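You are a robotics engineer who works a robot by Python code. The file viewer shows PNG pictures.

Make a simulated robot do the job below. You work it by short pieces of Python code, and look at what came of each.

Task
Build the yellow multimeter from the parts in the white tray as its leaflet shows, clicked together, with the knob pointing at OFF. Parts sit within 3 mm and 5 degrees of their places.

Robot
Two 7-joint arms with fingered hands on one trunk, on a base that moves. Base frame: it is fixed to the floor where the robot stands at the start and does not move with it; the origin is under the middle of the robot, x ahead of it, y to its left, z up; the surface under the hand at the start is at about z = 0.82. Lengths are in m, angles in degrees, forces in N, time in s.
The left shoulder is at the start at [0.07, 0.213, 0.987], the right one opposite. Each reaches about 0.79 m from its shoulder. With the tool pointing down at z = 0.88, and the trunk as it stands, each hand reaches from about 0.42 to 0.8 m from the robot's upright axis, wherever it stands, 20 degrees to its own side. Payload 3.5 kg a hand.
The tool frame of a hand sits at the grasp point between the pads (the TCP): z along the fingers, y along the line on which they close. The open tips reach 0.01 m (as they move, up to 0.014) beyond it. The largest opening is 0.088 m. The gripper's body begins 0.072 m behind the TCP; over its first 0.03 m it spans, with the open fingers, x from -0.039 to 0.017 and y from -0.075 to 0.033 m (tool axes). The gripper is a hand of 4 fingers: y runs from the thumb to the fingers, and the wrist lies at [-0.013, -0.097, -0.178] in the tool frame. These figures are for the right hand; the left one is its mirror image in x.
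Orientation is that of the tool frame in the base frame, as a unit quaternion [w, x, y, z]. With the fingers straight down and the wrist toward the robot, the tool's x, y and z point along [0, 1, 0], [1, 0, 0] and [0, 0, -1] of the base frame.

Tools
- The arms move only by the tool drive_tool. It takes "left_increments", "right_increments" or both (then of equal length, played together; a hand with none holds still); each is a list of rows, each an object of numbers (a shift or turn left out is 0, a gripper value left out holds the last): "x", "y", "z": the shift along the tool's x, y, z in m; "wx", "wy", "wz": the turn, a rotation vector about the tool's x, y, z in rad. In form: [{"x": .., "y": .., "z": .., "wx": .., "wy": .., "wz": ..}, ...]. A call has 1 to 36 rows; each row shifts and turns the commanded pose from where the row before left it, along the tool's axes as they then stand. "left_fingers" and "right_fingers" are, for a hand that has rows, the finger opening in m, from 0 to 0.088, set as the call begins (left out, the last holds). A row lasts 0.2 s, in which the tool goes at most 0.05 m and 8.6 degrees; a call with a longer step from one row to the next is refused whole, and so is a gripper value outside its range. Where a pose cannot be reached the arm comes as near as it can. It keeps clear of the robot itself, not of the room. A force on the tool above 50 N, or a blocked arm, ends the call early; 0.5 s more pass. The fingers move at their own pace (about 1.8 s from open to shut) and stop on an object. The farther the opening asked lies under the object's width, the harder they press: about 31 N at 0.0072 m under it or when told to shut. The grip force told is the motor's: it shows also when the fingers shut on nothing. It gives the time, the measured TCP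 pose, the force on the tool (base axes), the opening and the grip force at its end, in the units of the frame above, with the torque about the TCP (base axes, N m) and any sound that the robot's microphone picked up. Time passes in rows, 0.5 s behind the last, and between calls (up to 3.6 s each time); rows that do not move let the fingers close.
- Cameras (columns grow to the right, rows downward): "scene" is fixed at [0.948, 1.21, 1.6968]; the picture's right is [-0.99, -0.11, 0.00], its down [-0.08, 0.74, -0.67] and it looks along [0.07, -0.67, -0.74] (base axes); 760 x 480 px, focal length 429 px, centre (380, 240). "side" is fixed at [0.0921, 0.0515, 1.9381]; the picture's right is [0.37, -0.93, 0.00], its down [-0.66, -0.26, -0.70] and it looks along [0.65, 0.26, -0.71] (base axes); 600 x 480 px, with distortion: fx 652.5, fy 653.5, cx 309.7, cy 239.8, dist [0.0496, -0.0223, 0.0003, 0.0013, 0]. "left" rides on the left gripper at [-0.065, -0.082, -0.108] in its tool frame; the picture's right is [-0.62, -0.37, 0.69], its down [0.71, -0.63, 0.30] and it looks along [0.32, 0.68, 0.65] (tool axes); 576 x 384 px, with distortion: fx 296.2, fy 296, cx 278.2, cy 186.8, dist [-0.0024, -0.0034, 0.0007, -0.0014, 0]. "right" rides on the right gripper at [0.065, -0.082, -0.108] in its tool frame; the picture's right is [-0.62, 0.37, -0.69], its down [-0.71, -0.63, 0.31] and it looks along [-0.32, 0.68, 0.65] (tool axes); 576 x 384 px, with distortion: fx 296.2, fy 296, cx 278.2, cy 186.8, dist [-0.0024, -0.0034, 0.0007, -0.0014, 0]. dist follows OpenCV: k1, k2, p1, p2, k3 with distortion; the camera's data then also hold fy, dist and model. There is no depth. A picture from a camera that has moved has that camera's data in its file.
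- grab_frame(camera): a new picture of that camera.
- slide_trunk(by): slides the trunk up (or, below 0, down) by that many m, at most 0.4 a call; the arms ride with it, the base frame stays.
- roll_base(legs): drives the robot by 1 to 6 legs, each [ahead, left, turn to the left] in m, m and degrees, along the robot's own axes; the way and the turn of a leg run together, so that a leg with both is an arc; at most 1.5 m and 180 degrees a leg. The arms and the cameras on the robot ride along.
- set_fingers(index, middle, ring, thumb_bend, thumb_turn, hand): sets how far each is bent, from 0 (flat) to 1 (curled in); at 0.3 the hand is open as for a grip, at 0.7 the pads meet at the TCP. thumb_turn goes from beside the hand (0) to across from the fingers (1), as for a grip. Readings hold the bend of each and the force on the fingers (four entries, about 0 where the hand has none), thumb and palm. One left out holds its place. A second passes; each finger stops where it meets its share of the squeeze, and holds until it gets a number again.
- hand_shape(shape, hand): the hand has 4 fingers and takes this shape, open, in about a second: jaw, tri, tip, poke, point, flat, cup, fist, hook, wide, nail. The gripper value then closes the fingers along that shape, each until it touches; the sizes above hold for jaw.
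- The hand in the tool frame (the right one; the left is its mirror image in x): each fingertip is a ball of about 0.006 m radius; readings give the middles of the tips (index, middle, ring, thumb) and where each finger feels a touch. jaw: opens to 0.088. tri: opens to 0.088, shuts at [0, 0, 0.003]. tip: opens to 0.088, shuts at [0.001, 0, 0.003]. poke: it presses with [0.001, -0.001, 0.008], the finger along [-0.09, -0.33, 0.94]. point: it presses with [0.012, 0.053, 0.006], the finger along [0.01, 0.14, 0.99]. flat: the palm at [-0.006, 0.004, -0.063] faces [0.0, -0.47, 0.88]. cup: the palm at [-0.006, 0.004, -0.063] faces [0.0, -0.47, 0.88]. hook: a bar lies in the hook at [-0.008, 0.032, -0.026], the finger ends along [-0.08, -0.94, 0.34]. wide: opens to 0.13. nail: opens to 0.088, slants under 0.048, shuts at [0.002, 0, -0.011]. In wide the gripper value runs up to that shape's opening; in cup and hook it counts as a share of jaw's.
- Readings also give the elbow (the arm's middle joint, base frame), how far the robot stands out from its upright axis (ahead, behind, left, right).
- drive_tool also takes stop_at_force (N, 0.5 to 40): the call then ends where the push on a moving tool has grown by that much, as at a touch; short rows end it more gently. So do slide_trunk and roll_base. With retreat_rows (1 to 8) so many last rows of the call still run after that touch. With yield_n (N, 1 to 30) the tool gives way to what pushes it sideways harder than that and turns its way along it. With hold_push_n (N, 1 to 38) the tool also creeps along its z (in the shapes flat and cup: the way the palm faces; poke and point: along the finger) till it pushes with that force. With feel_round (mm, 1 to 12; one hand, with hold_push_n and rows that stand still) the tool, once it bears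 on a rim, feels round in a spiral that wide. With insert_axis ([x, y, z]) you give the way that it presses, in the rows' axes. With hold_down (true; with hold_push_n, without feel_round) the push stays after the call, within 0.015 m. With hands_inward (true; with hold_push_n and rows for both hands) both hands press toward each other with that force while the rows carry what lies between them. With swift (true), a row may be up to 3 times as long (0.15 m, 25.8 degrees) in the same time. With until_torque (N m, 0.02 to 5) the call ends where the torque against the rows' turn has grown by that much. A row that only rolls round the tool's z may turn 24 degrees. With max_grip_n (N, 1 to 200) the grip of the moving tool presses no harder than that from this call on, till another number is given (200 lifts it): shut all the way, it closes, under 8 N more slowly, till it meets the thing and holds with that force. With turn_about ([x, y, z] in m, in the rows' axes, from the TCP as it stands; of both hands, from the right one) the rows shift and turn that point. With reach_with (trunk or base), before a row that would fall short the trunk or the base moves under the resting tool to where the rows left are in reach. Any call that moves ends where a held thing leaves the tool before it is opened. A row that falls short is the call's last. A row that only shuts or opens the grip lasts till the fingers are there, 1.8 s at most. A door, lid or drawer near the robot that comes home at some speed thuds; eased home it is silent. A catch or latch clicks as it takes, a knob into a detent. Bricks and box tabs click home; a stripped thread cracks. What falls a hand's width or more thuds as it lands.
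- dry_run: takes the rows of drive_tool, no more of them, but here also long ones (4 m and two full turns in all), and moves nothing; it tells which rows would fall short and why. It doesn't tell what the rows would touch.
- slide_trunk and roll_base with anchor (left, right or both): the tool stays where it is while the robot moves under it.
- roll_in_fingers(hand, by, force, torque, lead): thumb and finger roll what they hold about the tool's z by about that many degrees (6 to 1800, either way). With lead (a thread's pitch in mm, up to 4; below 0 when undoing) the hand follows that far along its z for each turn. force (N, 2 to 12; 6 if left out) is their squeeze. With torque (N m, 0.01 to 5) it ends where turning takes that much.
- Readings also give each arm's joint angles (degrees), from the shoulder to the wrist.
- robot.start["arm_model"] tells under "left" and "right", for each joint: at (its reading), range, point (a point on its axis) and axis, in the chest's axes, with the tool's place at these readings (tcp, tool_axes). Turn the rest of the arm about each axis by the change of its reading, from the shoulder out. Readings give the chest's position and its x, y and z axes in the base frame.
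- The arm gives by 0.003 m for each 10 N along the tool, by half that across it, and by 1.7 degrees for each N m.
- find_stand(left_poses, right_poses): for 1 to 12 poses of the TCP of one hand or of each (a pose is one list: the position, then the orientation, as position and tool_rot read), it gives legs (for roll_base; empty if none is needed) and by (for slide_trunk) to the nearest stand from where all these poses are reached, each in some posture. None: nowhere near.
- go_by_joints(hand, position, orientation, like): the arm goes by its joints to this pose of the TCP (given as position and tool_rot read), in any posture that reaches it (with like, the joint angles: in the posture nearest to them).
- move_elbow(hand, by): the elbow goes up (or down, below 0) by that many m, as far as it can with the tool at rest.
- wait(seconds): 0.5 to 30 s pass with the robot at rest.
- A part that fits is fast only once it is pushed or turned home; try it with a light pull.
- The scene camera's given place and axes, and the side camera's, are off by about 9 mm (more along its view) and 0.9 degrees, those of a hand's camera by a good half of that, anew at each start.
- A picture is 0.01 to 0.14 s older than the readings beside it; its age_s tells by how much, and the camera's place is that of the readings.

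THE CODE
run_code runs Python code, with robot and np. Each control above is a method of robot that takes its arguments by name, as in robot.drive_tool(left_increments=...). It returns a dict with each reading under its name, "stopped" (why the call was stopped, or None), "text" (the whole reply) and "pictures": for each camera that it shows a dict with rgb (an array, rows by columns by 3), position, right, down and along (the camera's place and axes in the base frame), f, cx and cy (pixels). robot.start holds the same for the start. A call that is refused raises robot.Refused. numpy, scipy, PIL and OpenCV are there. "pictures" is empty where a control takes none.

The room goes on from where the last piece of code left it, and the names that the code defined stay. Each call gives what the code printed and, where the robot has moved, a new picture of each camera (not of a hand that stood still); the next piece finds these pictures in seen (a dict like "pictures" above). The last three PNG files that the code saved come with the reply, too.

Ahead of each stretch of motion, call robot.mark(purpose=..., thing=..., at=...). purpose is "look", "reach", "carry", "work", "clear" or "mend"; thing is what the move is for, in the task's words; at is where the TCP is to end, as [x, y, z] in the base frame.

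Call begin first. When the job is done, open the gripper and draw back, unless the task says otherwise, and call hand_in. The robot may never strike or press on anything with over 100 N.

Request:
begin()

```text
The code runs in /workdir/runs/start0.
clock: 0.0
left_position: [0.5232, 0.1732, 1.0839]
left_tool_rot: [-0.001, 0.707, 0.707, -0.002]
left_contact_force: [0.4, -0.9, -1.3]
left_wrist_torque: [-0.02, -0.01, -0.01]
left_grip_width: 0.0877
left_gripper_force: 0.1
left_shape: jaw
left_bend: [0.3, 0.3, 0.3, 0.3, 0.97]
left_finger forces: [0.0, 0.0, 0.0, 0.0, 0.0, 0.1]
left_fingertips: [[-0.0049, 0.0497, 0.0019], [0.0092, 0.05, 0.0035], [0.0231, 0.0502, 0.0002], [-0.0001, -0.0494, 0.0011]]
left_joint angles: [162.2, 19.6, 42.7, 86.3, 58.1, -34.8, -27.2]
left_elbow: [0.1761, 0.2943, 1.2504]
right_position: [0.5142, -0.2259, 1.0412]
right_tool_rot: [-0.001, 0.708, 0.706, -0.001]
right_contact_force: [0.0, 0.0, 0.6]
right_wrist_torque: [0.05, -0.04, -0.02]
right_grip_width: 0.0876
right_gripper_force: 0.1
right_shape: jaw
right_bend: [0.3, 0.3, 0.3, 0.3, 0.97]
right_finger forces: [0.0, 0.0, 0.0, 0.0, 0.0, 0.0]
right_fingertips: [[0.0053, 0.049, 0.0013], [-0.0092, 0.0505, 0.0035], [-0.0229, 0.0504, -0.0011], [0.0005, -0.0494, 0.0012]]
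right_joint angles: [158.7, 33.7, 48.6, 95.6, 65.1, -23.6, -32.4]
right_elbow: [0.1829, -0.3606, 1.2215]
trunk travel left (down, up): [-0.55, 0.29]
robot x, y, heading: [-0.0012, 0.0003, -0.0]
stands out: [0.587, 0.265, 0.369, 0.437]
chest position: [0.0025, -0.0006, 0.9866]
chest axes: [[1.0, 0.0, -0.0027], [0.0, 1.0, 0.0003], [0.0027, -0.0003, 1.0]]
at 0 s; pictures: scene, right, left, side
```

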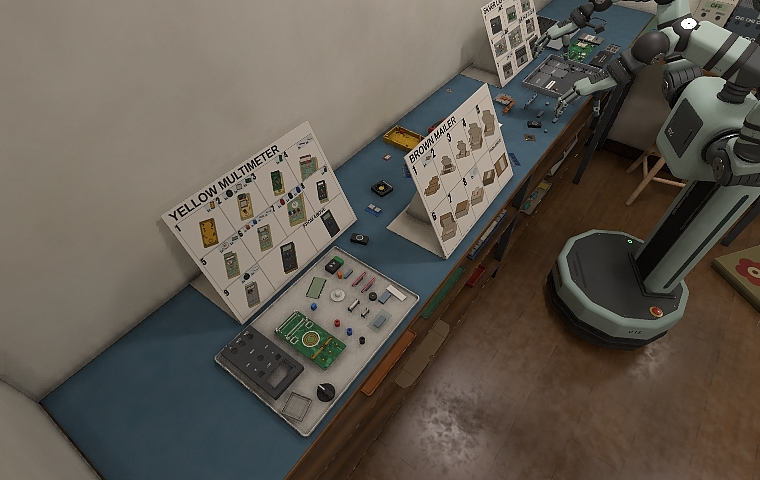

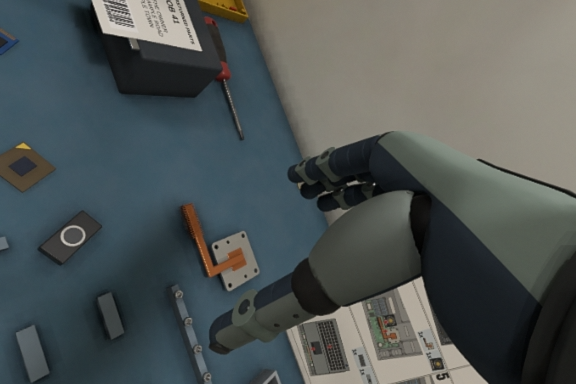

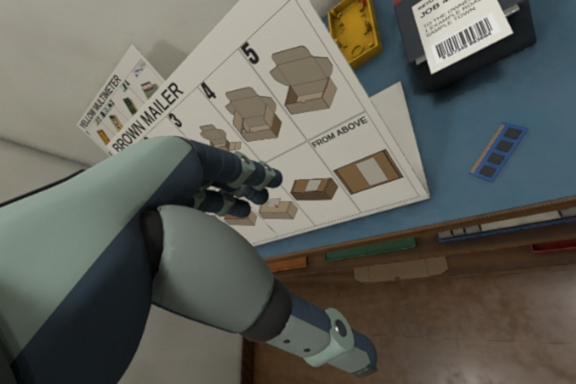

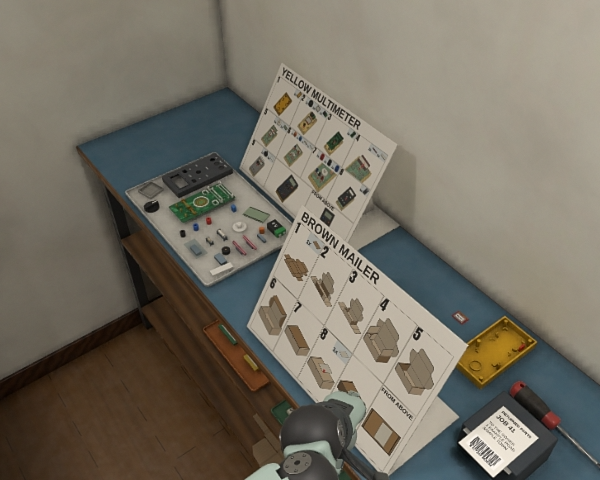

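```python
import cv2, os, time
from PIL import Image
print(robot.start.keys())
P=robot.start['pictures']
for k,v in P.items():
    print(k,{a:(b if a!='rgb' else b.shape) for a,b in v.items()})
def crop(img,x0,y0,x1,y1,s,name):
    im=Image.fromarray(np.asarray(img)[y0:y1,x0:x1]).resize((int((x1-x0)*s),int((y1-y0)*s)),Image.BICUBIC)
    im.save(name)
crop(P['scene']['rgb'],150,110,370,330,5,'a.png')
crop(P['scene']['rgb'],200,230,430,450,5,'b.png')
crop(P['scene']['rgb'],340,0,680,260,3.5,'c.png')
print(robot.start['arm_model'])
```

```text
dict_keys(['stopped', 'text', 'clock', 'left_position', 'left_tool_rot', 'left_contact_force', 'left_wrist_torque', 'left_grip_width', 'left_gripper_force', 'left_shape', 'left_bend', 'left_finger forces', 'left_fingertips', 'left_joint angles', 'left_elbow', 'right_position', 'right_tool_rot', 'right_contact_force', 'right_wrist_torque', 'right_grip_width', 'right_gripper_force', 'right_shape', 'right_bend', 'right_finger forces', 'right_fingertips', 'right_joint angles', 'right_elbow', 'trunk travel left (down, up)', 'robot x, y, heading', 'stands out', 'chest position', 'chest axes', 'pictures', 'arm_model'])
scene {'position': array([0.948 , 1.21  , 1.6968]), 'right': array([-0.9941, -0.1082,  0.    ]), 'down': array([-0.0801,  0.7355, -0.6728]), 'along': array([ 0.0728, -0.6688, -0.7399]), 'f': 429.1, 'cx': 380.0, 'cy': 240.0, 'age_s': 0.026, 'rgb': (480, 760, 3)}
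right {'position': array([ 0.4325, -0.1623,  1.1494]), 'right': array([ 0.3675, -0.6215,  0.6919]), 'down': array([-0.6313, -0.713 , -0.3051]), 'along': array([ 0.6829, -0.3247, -0.6544]), 'f': 296.2, 'cx': 278.2, 'cy': 186.8, 'fy': 296.0, 'dist': array([-0.0024, -0.0034,  0.0007, -0.0014,  0.    ]), 'model': 'radial', 'age_s': 0.019, 'rgb': (384, 576, 3)}
left {'position': array([0.4412, 0.1076, 1.1935]), 'right': array([-0.3703, -0.6201, -0.6917]), 'down': array([-0.6309,  0.7144, -0.3026]), 'along': array([ 0.6818,  0.3243, -0.6557]), 'f': 296.2, 'cx': 278.2, 'cy': 186.8, 'fy': 296.0, 'dist': array([-0.0024, -0.0034,  0.0007, -0.0014,  0.    ]), 'model': 'radial', 'age_s': 0.033, 'rgb': (384, 576, 3)}
side {'position': array([0.0921, 0.0515, 1.9381]), 'right': array([ 0.3716, -0.9284,  0.    ]), 'down': array([-0.6593, -0.2639, -0.704 ]), 'along': array([ 0.6536,  0.2616, -0.7102]), 'f': 652.5, 'cx': 309.7, 'cy': 239.8, 'fy': 653.5, 'dist': array([ 0.0496, -0.0223,  0.0003,  0.0013,  0.    ]), 'model': 'radial', 'age_s': 0.021, 'rgb': (480, 600, 3)}
{'left': {'at': [162.23, 19.55, 42.74, 86.31, 58.08, -34.85, -27.22], 'range': [[-66.0, 170.0], [-23.0, 147.0], [-147.0, 147.0], [2.0, 144.0], [-84.0, 84.0], [-115.0, 115.0], [-172.0, 172.0]], 'point': [[0.0674, 0.1457, 0.0003], [0.0674, 0.2132, 0.0003], [0.0926, 0.2428, 0.0798], [0.1738, 0.2935, 0.2651], [0.3546, 0.1677, 0.3026], [0.4198, 0.1866, 0.2776], [0.4531, 0.1866, 0.2339]], 'axis': [[0.0, -1.0, 0.0003], [-0.9531, 0.0001, 0.3027], [-0.2852, -0.335, -0.898], [0.5725, 0.6919, -0.4399], [0.2351, 0.3755, 0.8965], [0.3639, -0.8893, 0.277], [-0.6053, 0.0002, 0.796]], 'slides': [False, False, False, False, False, False, False], 'tcp': [0.5174, 0.174, 0.1002], 'tool_axes': [[0.0001, 1.0, -0.0002], [1.0, -0.0001, 0.0044], [0.0044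, -0.0002, -1.0]]}, 'right': {'at': [158.67, 33.66, 48.62, 95.56, 65.08, -23.61, -32.4], 'range': [[-66.0, 170.0], [-23.0, 147.0], [-147.0, 147.0], [2.0, 144.0], [-84.0, 84.0], [-115.0, 115.0], [-172.0, 172.0]], 'point': [[0.0674, -0.1451, 0.0004], [0.0674, -0.2126, 0.0004], [0.094, -0.2616, 0.0691], [0.1783, -0.358, 0.2338], [0.3517, -0.2225, 0.2727], [0.4113, -0.2381, 0.2348], [0.4445, -0.2381, 0.191]], 'axis': [[0.0, -1.0, 0.0003], [0.9325, -0.0001, -0.3613], [0.3007, -0.554, 0.7763], [-0.5673, 0.5504, 0.6125], [-0.3736, 0.4909, -0.7871], [-0.4265, -0.8444, -0.3242], [0.6051, 0.0, -0.7961]], 'slides': [False, False, False, False, False, False, False], 'tcp': [0.5089, -0.2255, 0.0573], 'tool_axes': [[0.0, 1.0, 0.0], [1.0, 0.0, 0.0042], [0.0042, 0.0, -1.0]]}}
at 0 s; pictures: a.png, b.png, c.png
```

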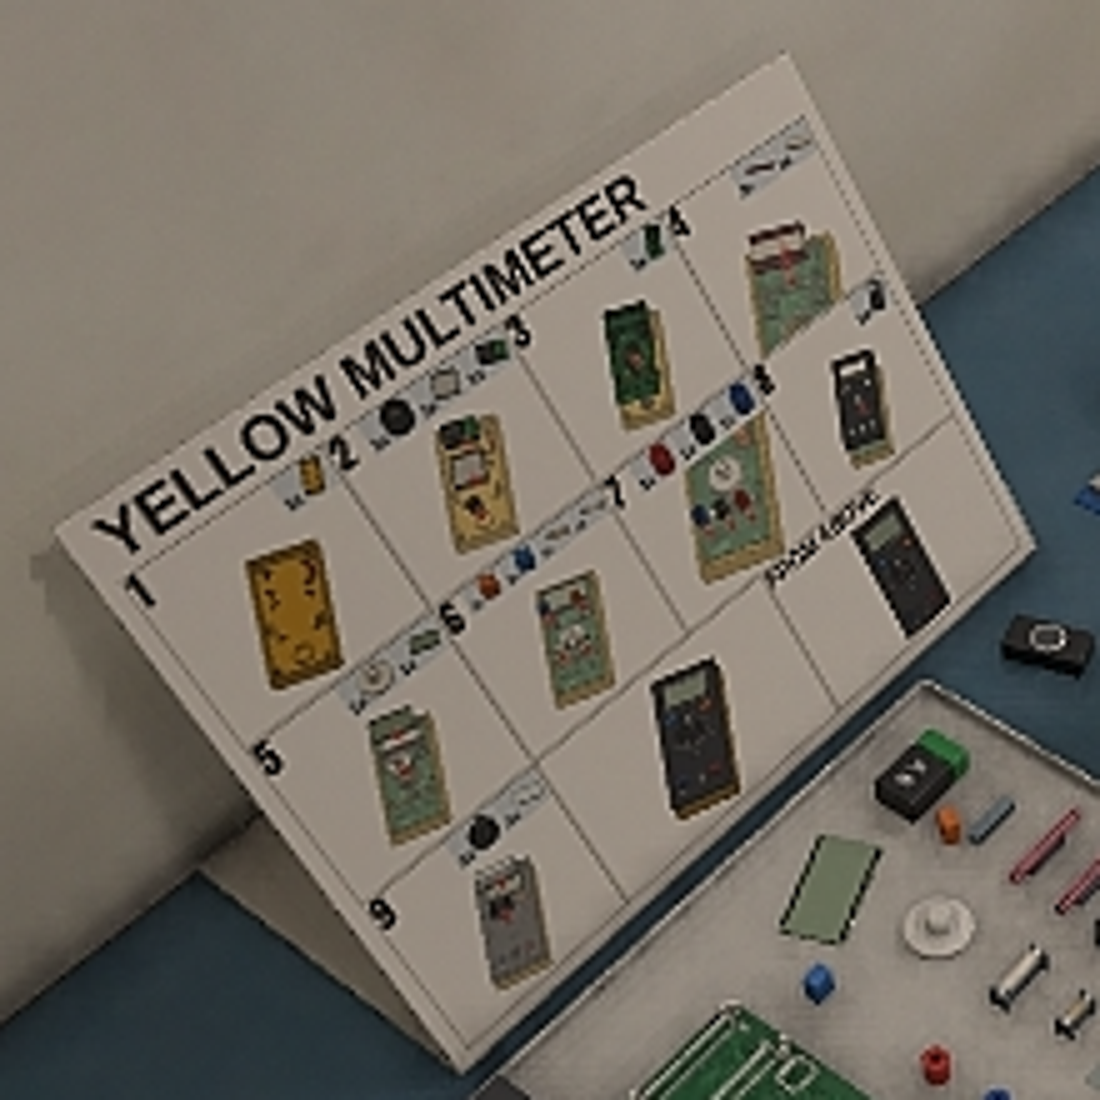

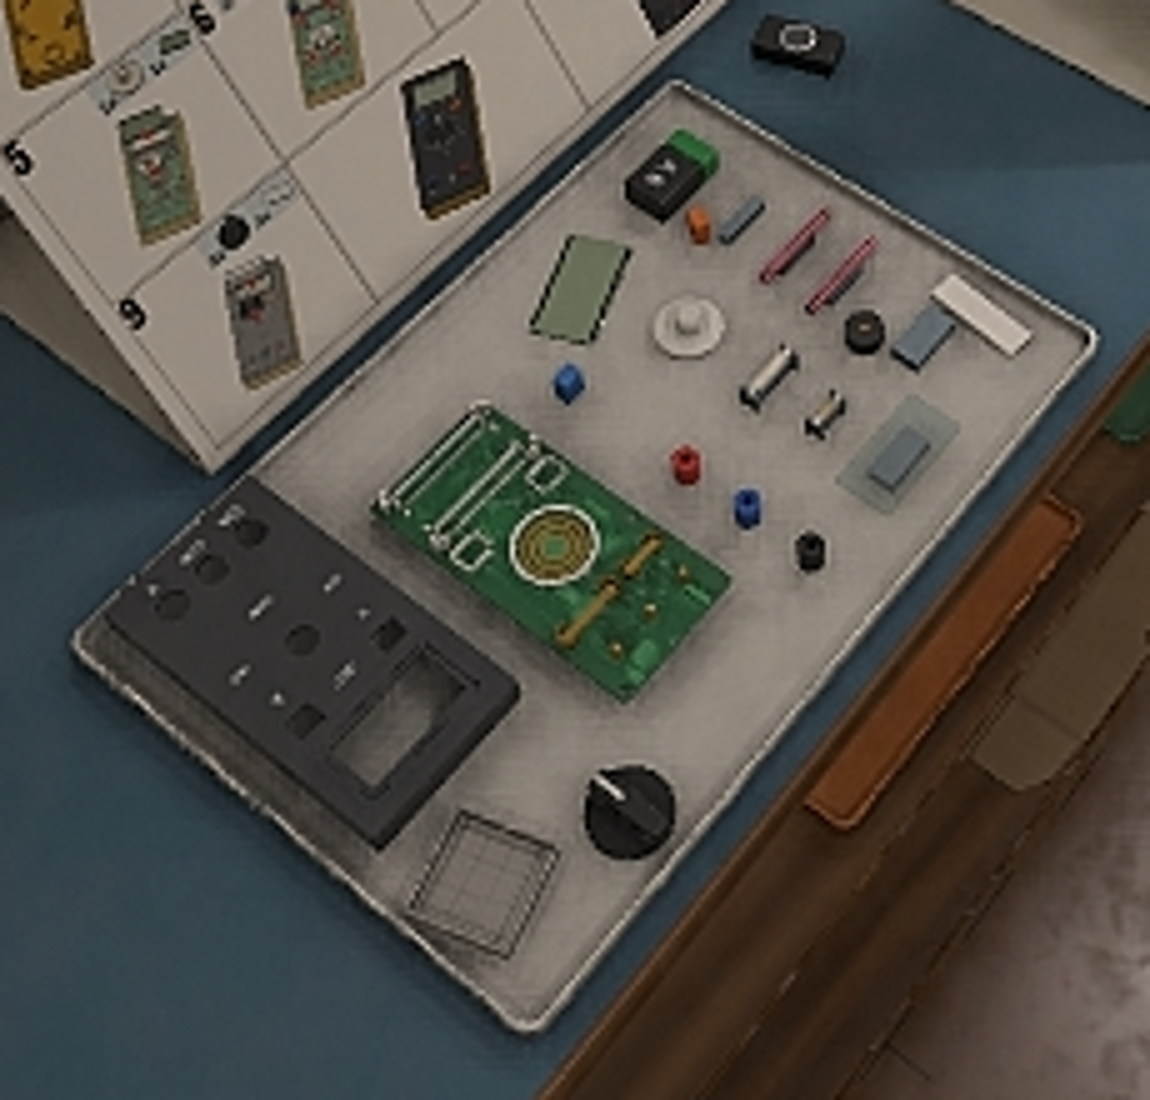

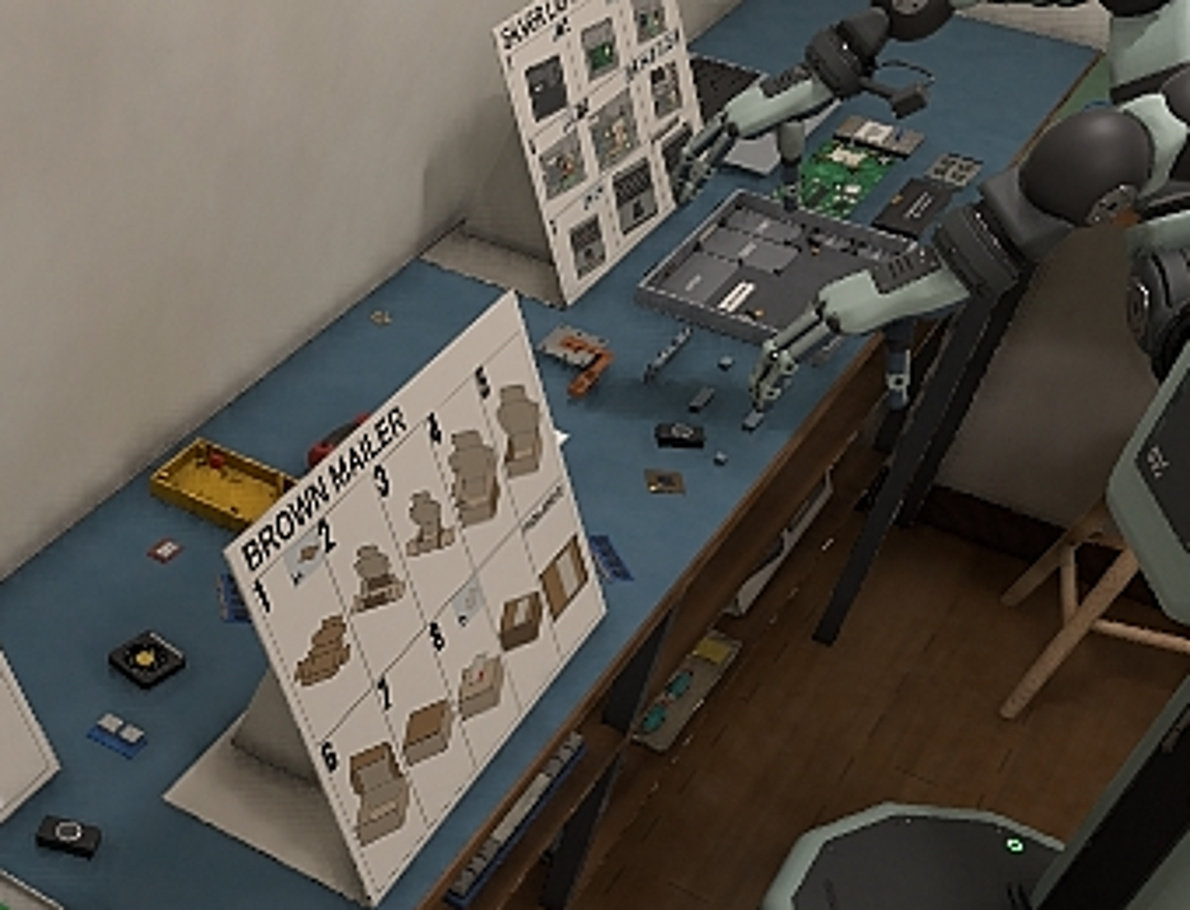

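```python
def Kof(c):
    return np.array([[c['f'],0,c['cx']],[0,c.get('fy',c['f']),c['cy']],[0,0,1.]])
def Rof(c):
    return np.array([c['right'],c['down'],c['along']]).T
def ray(c,u,v):
    K=Kof(c); d=np.array(c.get('dist',np.zeros(5)),float)
    p=cv2.undistortPoints(np.array([[[u,v]]],float),K,d)[0,0]
    r=Rof(c)@np.array([p[0],p[1],1.]); return r/np.linalg.norm(r)
def hit(c,u,v,z):
    r=ray(c,u,v); o=np.array(c['position']); return o+r*(z-o[2])/r[2]
def proj(c,X):
    X=np.atleast_2d(np.array(X,float)); R=Rof(c)
    pc=(X-np.array(c['position']))@R
    uv,_=cv2.projectPoints(pc,np.zeros(3),np.zeros(3),Kof(c),np.array(c.get('dist',np.zeros(5)),float))
    return uv[:,0,:]
def tri(obs):
    A=np.zeros((3,3));b=np.zeros(3)
    for c,u,v in obs:
        r=ray(c,u,v);M=np.eye(3)-np.outer(r,r);A+=M;b+=M@np.array(c['position'])
    X=np.linalg.solve(A,b)
    return X,[np.round(proj(c,X)[0]-[u,v],1) for c,u,v in obs]
np.set_printoptions(precision=4,suppress=True,linewidth=160)
fr=[robot.grab_frame(camera='scene') for i in range(2)]
print(fr[0].keys())
a=fr[0]['pictures']['scene']['rgb'].astype(float); b=fr[1]['pictures']['scene']['rgb'].astype(float)
print(np.abs(a-b).mean(), np.abs(a-P['scene']['rgb']).mean(), fr[0]['text'])
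crop(P['side']['rgb'],430,290,600,480,6,'a.png')
crop(P['side']['rgb'],110,130,310,300,6,'b.png')
crop(P['side']['rgb'],230,55,410,240,6,'c.png')
sc=P['scene'];sd=P['side']
for n,(u,v) in dict(trayA=(335,246),trayB=(420,297),trayC=(305,436),trayD=(214,358),shell=(403,138),edge1=(285,478),edge2=(560,140),edge3=(655,14),back1=(40,400),back2=(440,95),mailL=(446,260),mailR=(513,174),leafL=(242,324),leafR=(357,219),base=(618,300)).items():
    print(n,hit(sc,u,v,0.82))
for n,(u,v) in dict(trayB=(207,286),trayC=(125,190),shell=(497,352),c1=(77,147),c2=(228,88)).items():
    print(n,hit(sd,u,v,0.82))
```

```text
dict_keys(['stopped', 'text', 'taken', 'pictures'])
0.7973300438596491 0.7994590643274854 taken
trayA [1.1539 0.4527 0.82  ]
trayB [0.9157 0.5955 0.82  ]
trayC [1.1238 0.9472 0.82  ]
trayD [1.3607 0.8074 0.82  ]
shell [ 1.0063 -0.0742  0.82  ]
edge1 [1.1437 1.0234 0.82  ]
edge2 [ 0.4585 -0.1216  0.82  ]
edge3 [-0.2394 -1.3496  0.82  ]
back1 [1.6831 0.9367 0.82  ]
back2 [ 0.8811 -0.3851  0.82  ]
mailL [0.8527 0.4697 0.82  ]
mailR [0.6408 0.0865 0.82  ]
leafL [1.3271 0.7171 0.82  ]
leafR [1.1092 0.3431 0.82  ]
base [0.4331 0.5519 0.82  ]
trayB [0.8993 0.6238 0.82  ]
trayC [1.1116 0.9772 0.82  ]
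shell [ 0.9635 -0.0134  0.82  ]
c1 [1.2177 1.2016 0.82  ]
c2 [1.645  0.9481 0.82  ]
at 0 s; pictures: a.png, b.png, c.png
```

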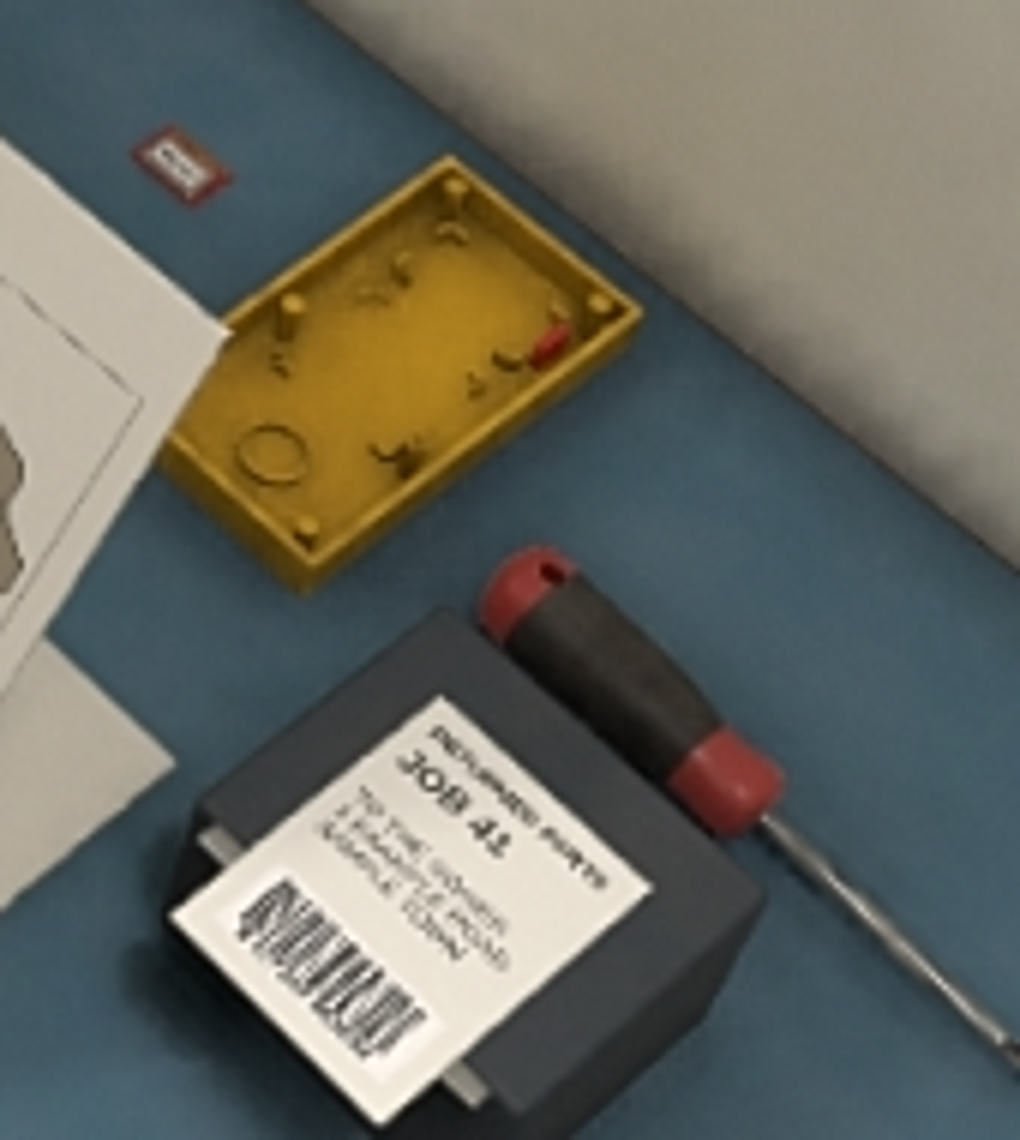

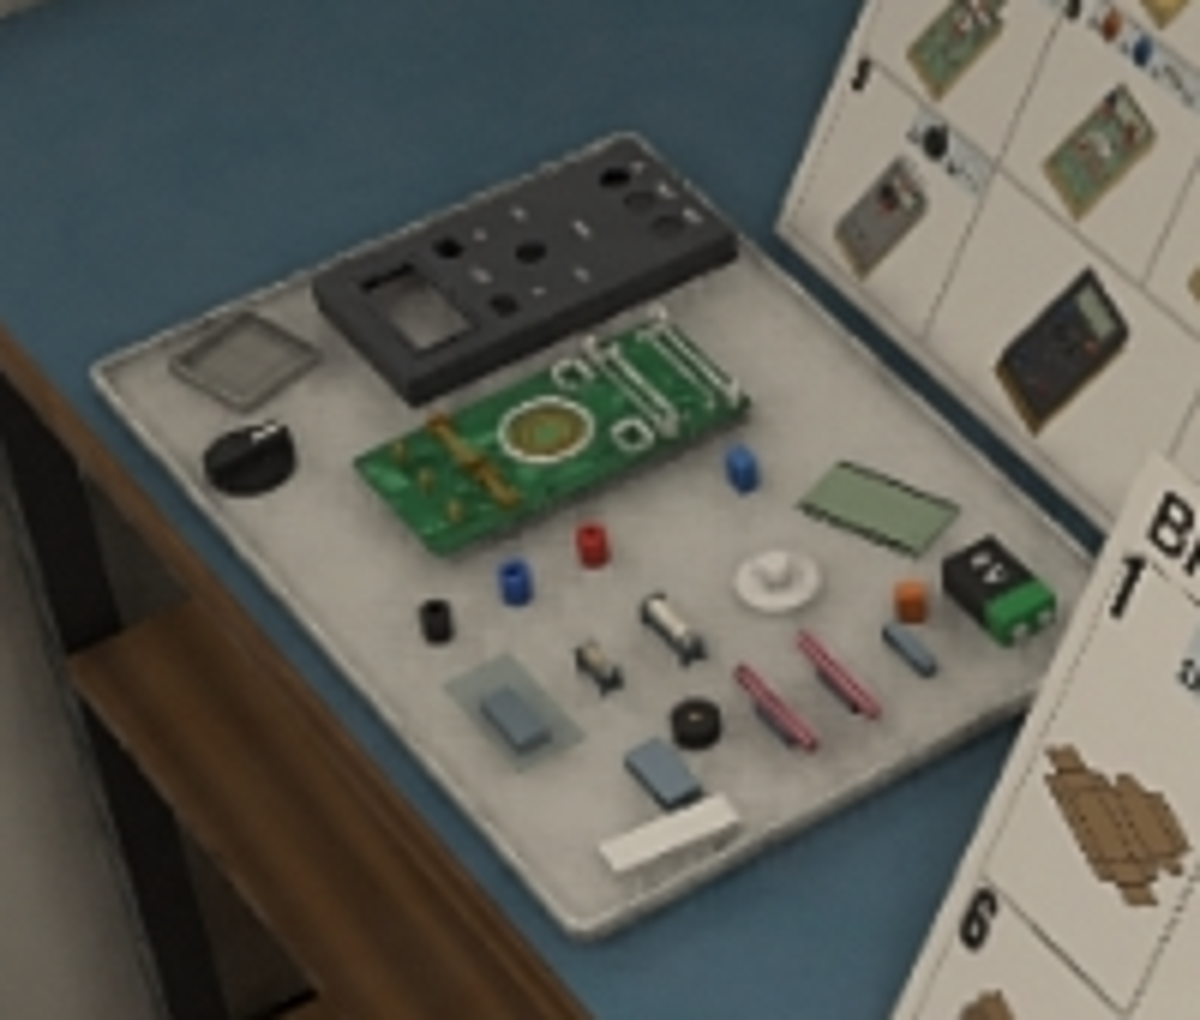

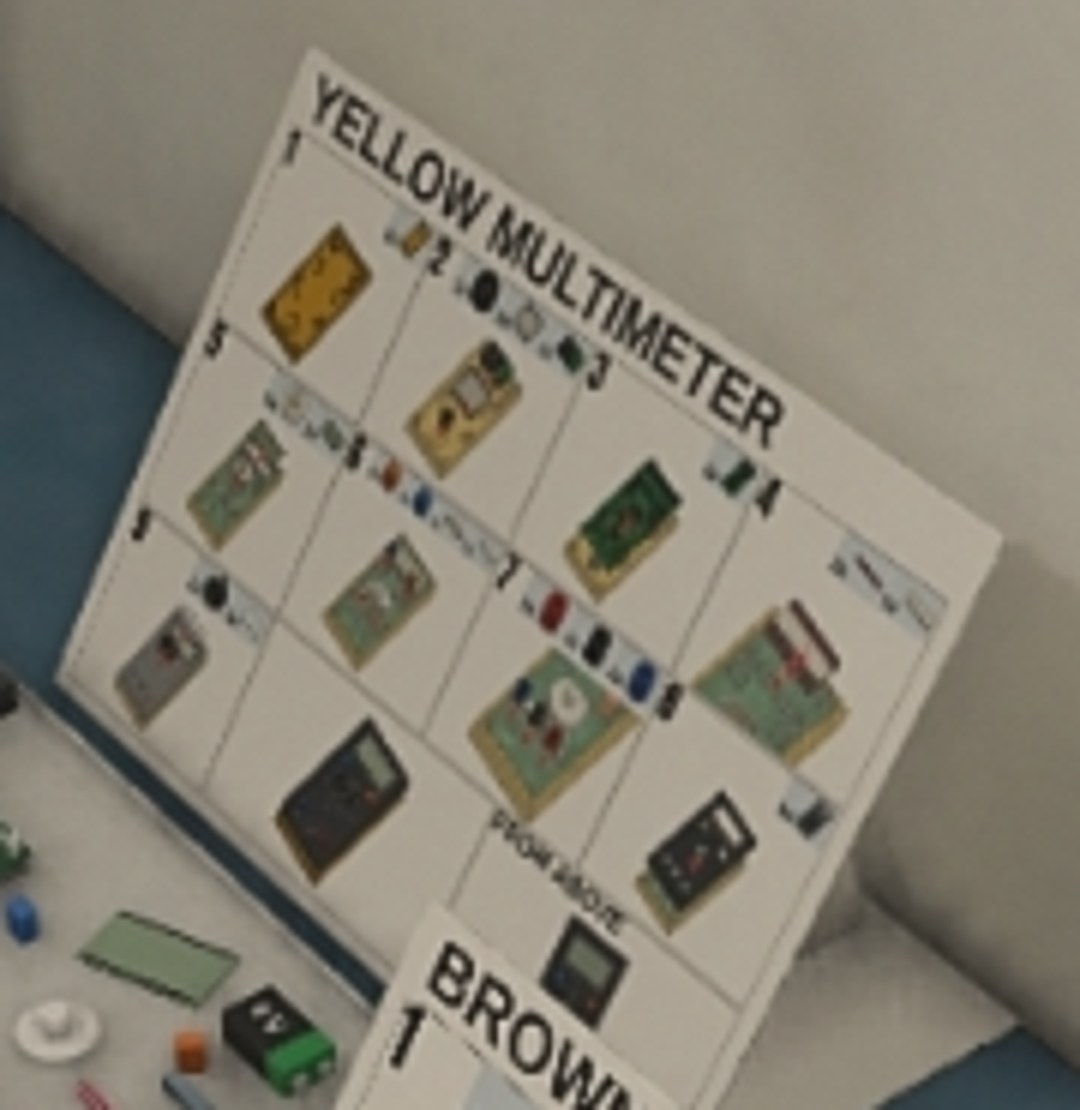

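```python
def avg_frames(cam,n=8):
    ims=[];c=None
    for i in range(n):
        c=robot.grab_frame(camera=cam)['pictures'][cam]; ims.append(c['rgb'].astype(np.float32))
    c=dict(c); c['rgb']=np.clip(np.mean(ims,0)+.5,0,255).astype(np.uint8); return c
sc0=avg_frames('scene',4); sd0=avg_frames('side',4)
TH=np.radians(-30.9)
U=np.array([np.cos(TH),np.sin(TH),0]);V=np.array([-np.sin(TH),np.cos(TH),0]);Z=np.array([0,0,1.])
def B(X): X=np.array(X); return np.stack([X@U,X@V,X[...,2]],-1)
def W(u,v,z): return u*U+v*V+z*Z
pairs=dict(mailTR=((486.7,83),(467.8,345.5)),mailTL=((403.7,157.2),(302.7,205.8)),mailBL=((446.5,259),(247.5,327)),
 leafTL=((161,215),(282,63)),leafTR=((307.5,121),(397,145)),leafBL=((242.5,324.5),(239.5,168)),
 shellFL=((383.2,138.5),(505,316)),shellFR=((397.3,125.3),(537,342.2)),
 red=((337,323),(208.7,220.5)),blue=((349.5,331.5),(195.8,227)),black=((362,340.3),(182.7,233.5)),rotor=((337.8,293.5),(239.5,224.5)),buzz=((372.8,295.5),(226,249.5)),
 card=((387.3,157.2),(460.3,317.7)),trayC=((305.5,436),(125.3,192)),trayB=((419.8,297.5),(207,285.5)),bcorner=((40,401),(228,88)))
for k,(p,q) in pairs.items():
    X,e=tri([(sc0,*p),(sd0,*q)]); print(k,X,B(X),e)
crop(sc0['rgb'],365,105,455,165,12,'a.png')
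crop(P['left']['rgb'],300,0,420,90,9,'b.png')
```

```text
mailTR [0.7627 0.0418 1.0896] [0.633  0.4275 1.0896] [array([2.8, 3.3]), array([ 5. , -5.9])]
mailTL [0.9717 0.4096 1.088 ] [0.6234 0.8505 1.088 ] [array([3.7, 4.2]), array([ 4.1, -5. ])]
mailBL [0.8409 0.482  0.8253] [0.474  0.8454 0.8253] [array([4.2, 3.7]), array([ 5.3, -4.4])]
leafTL [1.4355 0.6579 1.0948] [0.8939 1.3017 1.0948] [array([4.5, 4.7]), array([ 2.2, -4.4])]
leafTR [1.2227 0.2951 1.0925] [0.8976 0.8811 1.0925] [array([3.3, 4.3]), array([ 3.1, -5.3])]
leafBL [1.3085 0.7334 0.8311] [0.7462 1.3013 0.8311] [array([3.9, 3.9]), array([ 3. , -3.5])]
shellFL [ 1.0618 -0.0164  0.8408] [0.9195 0.5312 0.8408] [array([2.6, 3.1]), array([ 3.9, -5. ])]
shellFR [ 1.0176 -0.0892  0.846 ] [0.919 0.446 0.846] [array([3.1, 3.7]), array([ 5.1, -6.4])]
red [1.0919 0.7091 0.8356] [0.5728 1.1692 0.8356] [array([4.2, 4.1]), array([ 4. , -3.7])]
blue [1.0601 0.7273 0.835 ] [0.5361 1.1685 0.835 ] [array([4.3, 4.1]), array([ 4.1, -3.6])]
black [1.029  0.7458 0.8342] [0.5    1.1683 0.8342] [array([4.4, 4.2]), array([ 4.3, -3.5])]
rotor [1.1037 0.6308 0.8398] [0.6231 1.1081 0.8398] [array([3.9, 3.9]), array([ 3.9, -3.8])]
buzz [1.0193 0.6244 0.8354] [0.554  1.0593 0.8354] [array([4.1, 3.9]), array([ 4.3, -3.9])]
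card [1.0371 0.0693 0.8262] [0.8543 0.592  0.8262] [array([3.3, 3.7]), array([ 4.7, -5.8])]
trayC [1.1088 0.9587 0.8321] [0.459  1.3921 0.8321] [array([5.1, 5.1]), array([ 4.3, -3.1])]
trayB [0.9062 0.6144 0.8311] [0.4621 0.9925 0.8311] [array([4.1, 3.7]), array([ 4.6, -3.7])]
bcorner [1.6612 0.9474 0.8243] [0.9389 1.666  0.8243] [array([5.5, 4.5]), array([ 2.4, -3.7])]
at 0 s; pictures: a.png, b.png
```

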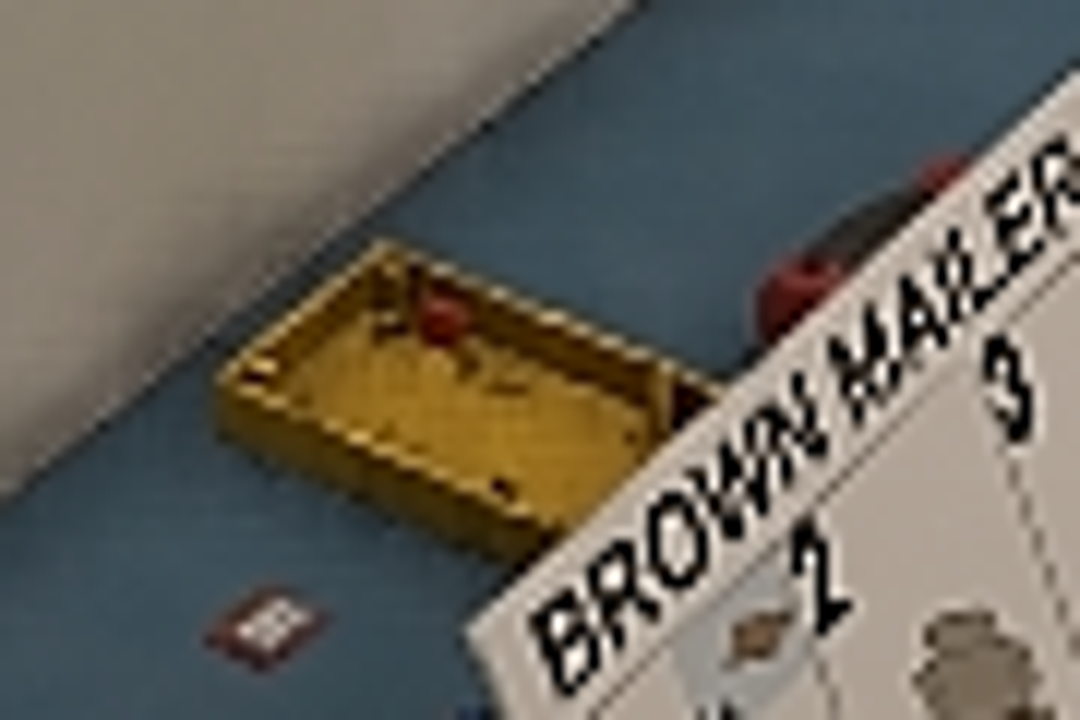

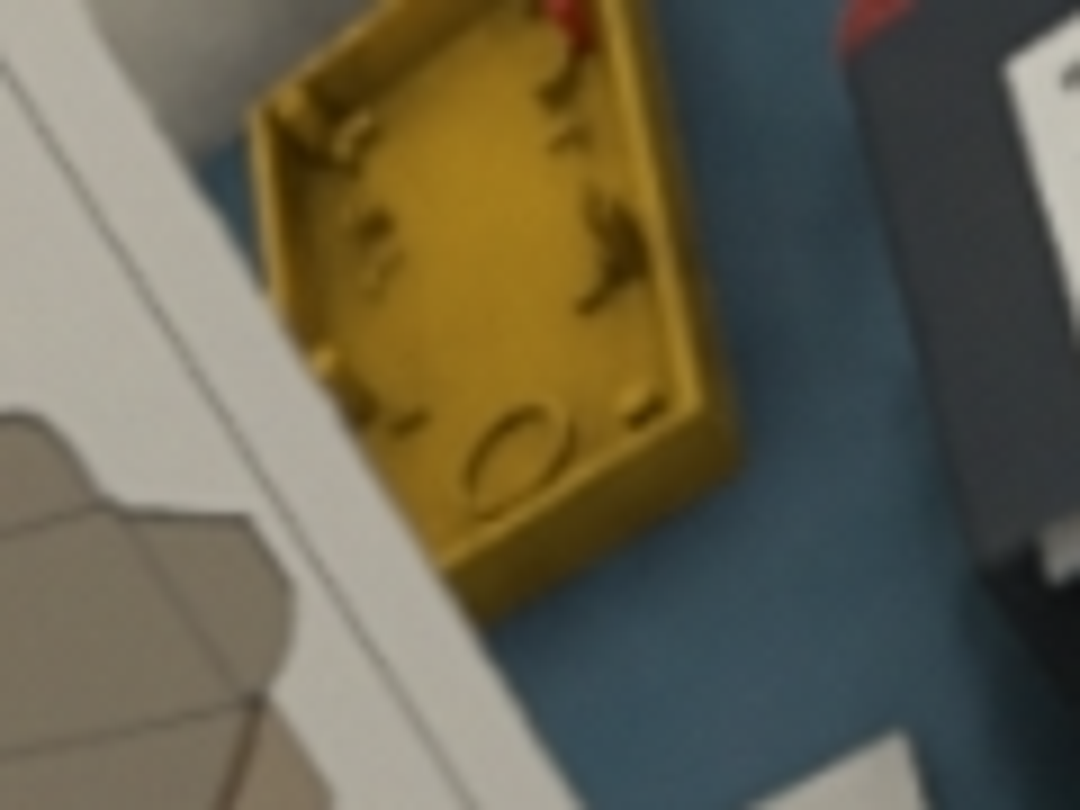

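```python
from scipy.spatial.transform import Rotation as Rot
from scipy.optimize import least_squares
AM=robot.start['arm_model']
def fk(hand,q):
    m=AM[hand]; R=np.eye(3); t=np.zeros(3); pts=[]
    for i in range(7):
        p=np.array(m['point'][i]); a=np.array(m['axis'][i]); a=a/np.linalg.norm(a)
        pts.append(R@p+t)
        Ri=Rot.from_rotvec(a*np.radians(q[i]-m['at'][i])).as_matrix()
        t=t+R@(p-Ri@p); R=R@Ri
    return R@np.array(m['tcp'])+t, R@np.array(m['tool_axes']).T, np.array(pts)
def q2R(q): return Rot.from_quat([q[1],q[2],q[3],q[0]]).as_matrix()
def R2q(R):
    q=Rot.from_matrix(R).as_quat(); return [float(q[3]),float(q[0]),float(q[1]),float(q[2])]
def Rz(d): return Rot.from_euler('z',d,degrees=True).as_matrix()
def Rtool(yaw_b,pitch=0,roll=0):
    # yaw_b: direction of tool y from bench normal (deg, + left); pitch about tool x, roll about tool y
    ps=TH+np.radians(yaw_b)
    R=np.array([[-np.sin(ps),np.cos(ps),0],[np.cos(ps),np.sin(ps),0],[0,0,-1]]).T
    return R@Rot.from_euler('xy',[pitch,roll],degrees=True).as_matrix()
def ik(hand,stand,p,R,q0=None,n=1,wreg=0.002):
    # stand: (u,v,heading from bench normal,chest z)
    Rc=Rz(np.degrees(TH)+stand[2]); c=W(stand[0],stand[1],stand[3])
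    pl=Rc.T@(p-c); Rl=Rc.T@R
    rg=np.array(AM[hand]['range'],float); mid=rg.mean(1); half=(rg[:,1]-rg[:,0])/2
    if q0 is None: q0=np.array(AM[hand]['at'])
    def f(q):
        t,Rr,_=fk(hand,q)
        return np.r_[(t-pl)*10,Rot.from_matrix(Rr@Rl.T).as_rotvec()*2,wreg*10*((q-mid)/half)**3]
    s=least_squares(f,np.clip(q0,rg[:,0]+1,rg[:,1]-1),bounds=(rg[:,0],rg[:,1]))
    t,Rr,pts=fk(hand,s.x)
    return s.x,np.linalg.norm(t-pl),np.degrees(np.linalg.norm(Rot.from_matrix(Rr@Rl.T).as_rotvec())),B(pts@Rc.T+c)
for n,(u,v,z) in dict(bl=(547,285,.12),br=(689,300,.12),bf=(620,349,0.03),bb=(610,232,.2)).items(): print(n,hit(sc0,u,v,z),B(hit(sc0,u,v,z)))
for n,(u,v,z) in dict(sk1=(0,395,0),sk2=(130,332,0),shelf=(121,239,0.55),shelf2=(143,311,.2)).items(): print(n,B(hit(sd0,u,v,z)))
for st in [(0.15,0.3,31,1.0),(0.15,0.3,50,1.0),(0.15,0.25,60,1.0),(0.15,0.4,50,1.0),(0.15,0.3,50,1.15)]:
  for roll in [0,-20]:
    R=Rtool(90,0,roll)
    q,e,ea,pts=ik('right',st,W(0.845,0.485,0.835),R)
    print(st,roll,B(R[:,2]),q.round(0),round(e,4),round(ea,1),'elbow',pts[3],'wrist',pts[5])
print(robot.find_stand(right_poses=[list(W(0.845,0.485,0.835))+R2q(Rtool(90))]))
Image.fromarray(sd0['rgb']).resize((1200,960),Image.BICUBIC).save('a.png')
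Image.fromarray(np.clip(sc0['rgb']*1.5,0,255).astype(np.uint8)).resize((1520,960),Image.BICUBIC).save('b.png')
```

```text
bl [ 0.3206 -0.0231  0.12  ] [0.2869 0.1448 0.12  ]
br [-0.289  -0.0074  0.12  ] [-0.2442 -0.1547  0.12  ]
bf [0.0265 0.2172 0.03  ] [-0.0888  0.2     0.03  ]
bb [ 0.0044 -0.3139  0.2   ] [ 0.1649 -0.2671  0.2   ]
sk1 [-0.0545  1.6677  0.    ]
sk2 [0.4063 1.6412 0.    ]
shelf [0.4392 1.5309 0.55  ]
shelf2 [0.4438 1.5345 0.2   ]
(0.15, 0.3, 31, 1.0) 0 [ 0.  0. -1.] [100.  13.  32.  21.  -1. -66. -69.] 0.0001 0.0 elbow [0.5936 0.2564 1.0282] wrist [0.8575 0.3881 1.0129]
(0.15, 0.3, 31, 1.0) -20 [ 0.342  -0.     -0.9397] [117.  23.  34.  62.  12. -28. -88.] 0.0 0.0 elbow [0.5904 0.2021 1.1046] wrist [0.7961 0.3881 1.0065]
(0.15, 0.3, 50, 1.0) 0 [ 0.  0. -1.] [124.  49.  30.  62.  25. -46. -92.] 0.0 0.0 elbow [0.637  0.2186 1.0954] wrist [0.8577 0.3881 1.0129]
(0.15, 0.3, 50, 1.0) -20 [ 0.342  -0.     -0.9397] [ 124.   61.   49.   82.   40.  -13. -110.] 0.0 0.0 elbow [0.6385 0.1644 1.0757] wrist [0.7961 0.3881 1.0065]
(0.15, 0.25, 60, 1.0) 0 [ 0.  0. -1.] [129.  59.  33.  62.  37. -42. -99.] 0.0 0.0 elbow [0.6517 0.206  1.0857] wrist [0.8577 0.3881 1.0129]
(0.15, 0.25, 60, 1.0) -20 [ 0.342  -0.     -0.9397] [ 125.   72.   56.   82.   49.   -7. -113.] 0.0 0.0 elbow [0.6559 0.1547 1.0523] wrist [0.7961 0.3881 1.0065]
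(0.15, 0.4, 50, 1.0) 0 [ 0.  0. -1.] [ 136.   63.   29.   68.   42.  -45. -111.] 0.0 0.0 elbow [0.63   0.2414 1.0871] wrist [0.8577 0.3881 1.0129]
(0.15, 0.4, 50, 1.0) -20 [ 0.342  -0.     -0.9397] [ 124.   80.   63.   88.   56.  -10. -125.] 0.0 0.0 elbow [0.6203 0.1837 1.0311] wrist [0.7961 0.3881 1.0065]
(0.15, 0.3, 50, 1.15) 0 [ 0.  0. -1.] [102.  41.   8.  53. -26. -37. -62.] 0.0 0.0 elbow [0.6473 0.2671 1.1712] wrist [0.8576 0.3881 1.0129]
(0.15, 0.3, 50, 1.15) -20 [ 0.342  -0.     -0.9397] [113.  31. -13.  76. -30.  -3. -69.] 0.0 0.0 elbow [0.6303 0.2998 1.225 ] wrist [0.796  0.3881 1.0065]
{'stopped': None, 'text': 'legs: [[0.375, 0.3, 0.0], [0.0, 0.0, 30.0]]\nby: 0.0', 'legs': [[0.375, 0.3, 0.0], [0.0, 0.0, 30.0]], 'by': 0.0, 'pictures': {}}
at 0 s; pictures: scene, side, a.png, b.png
```

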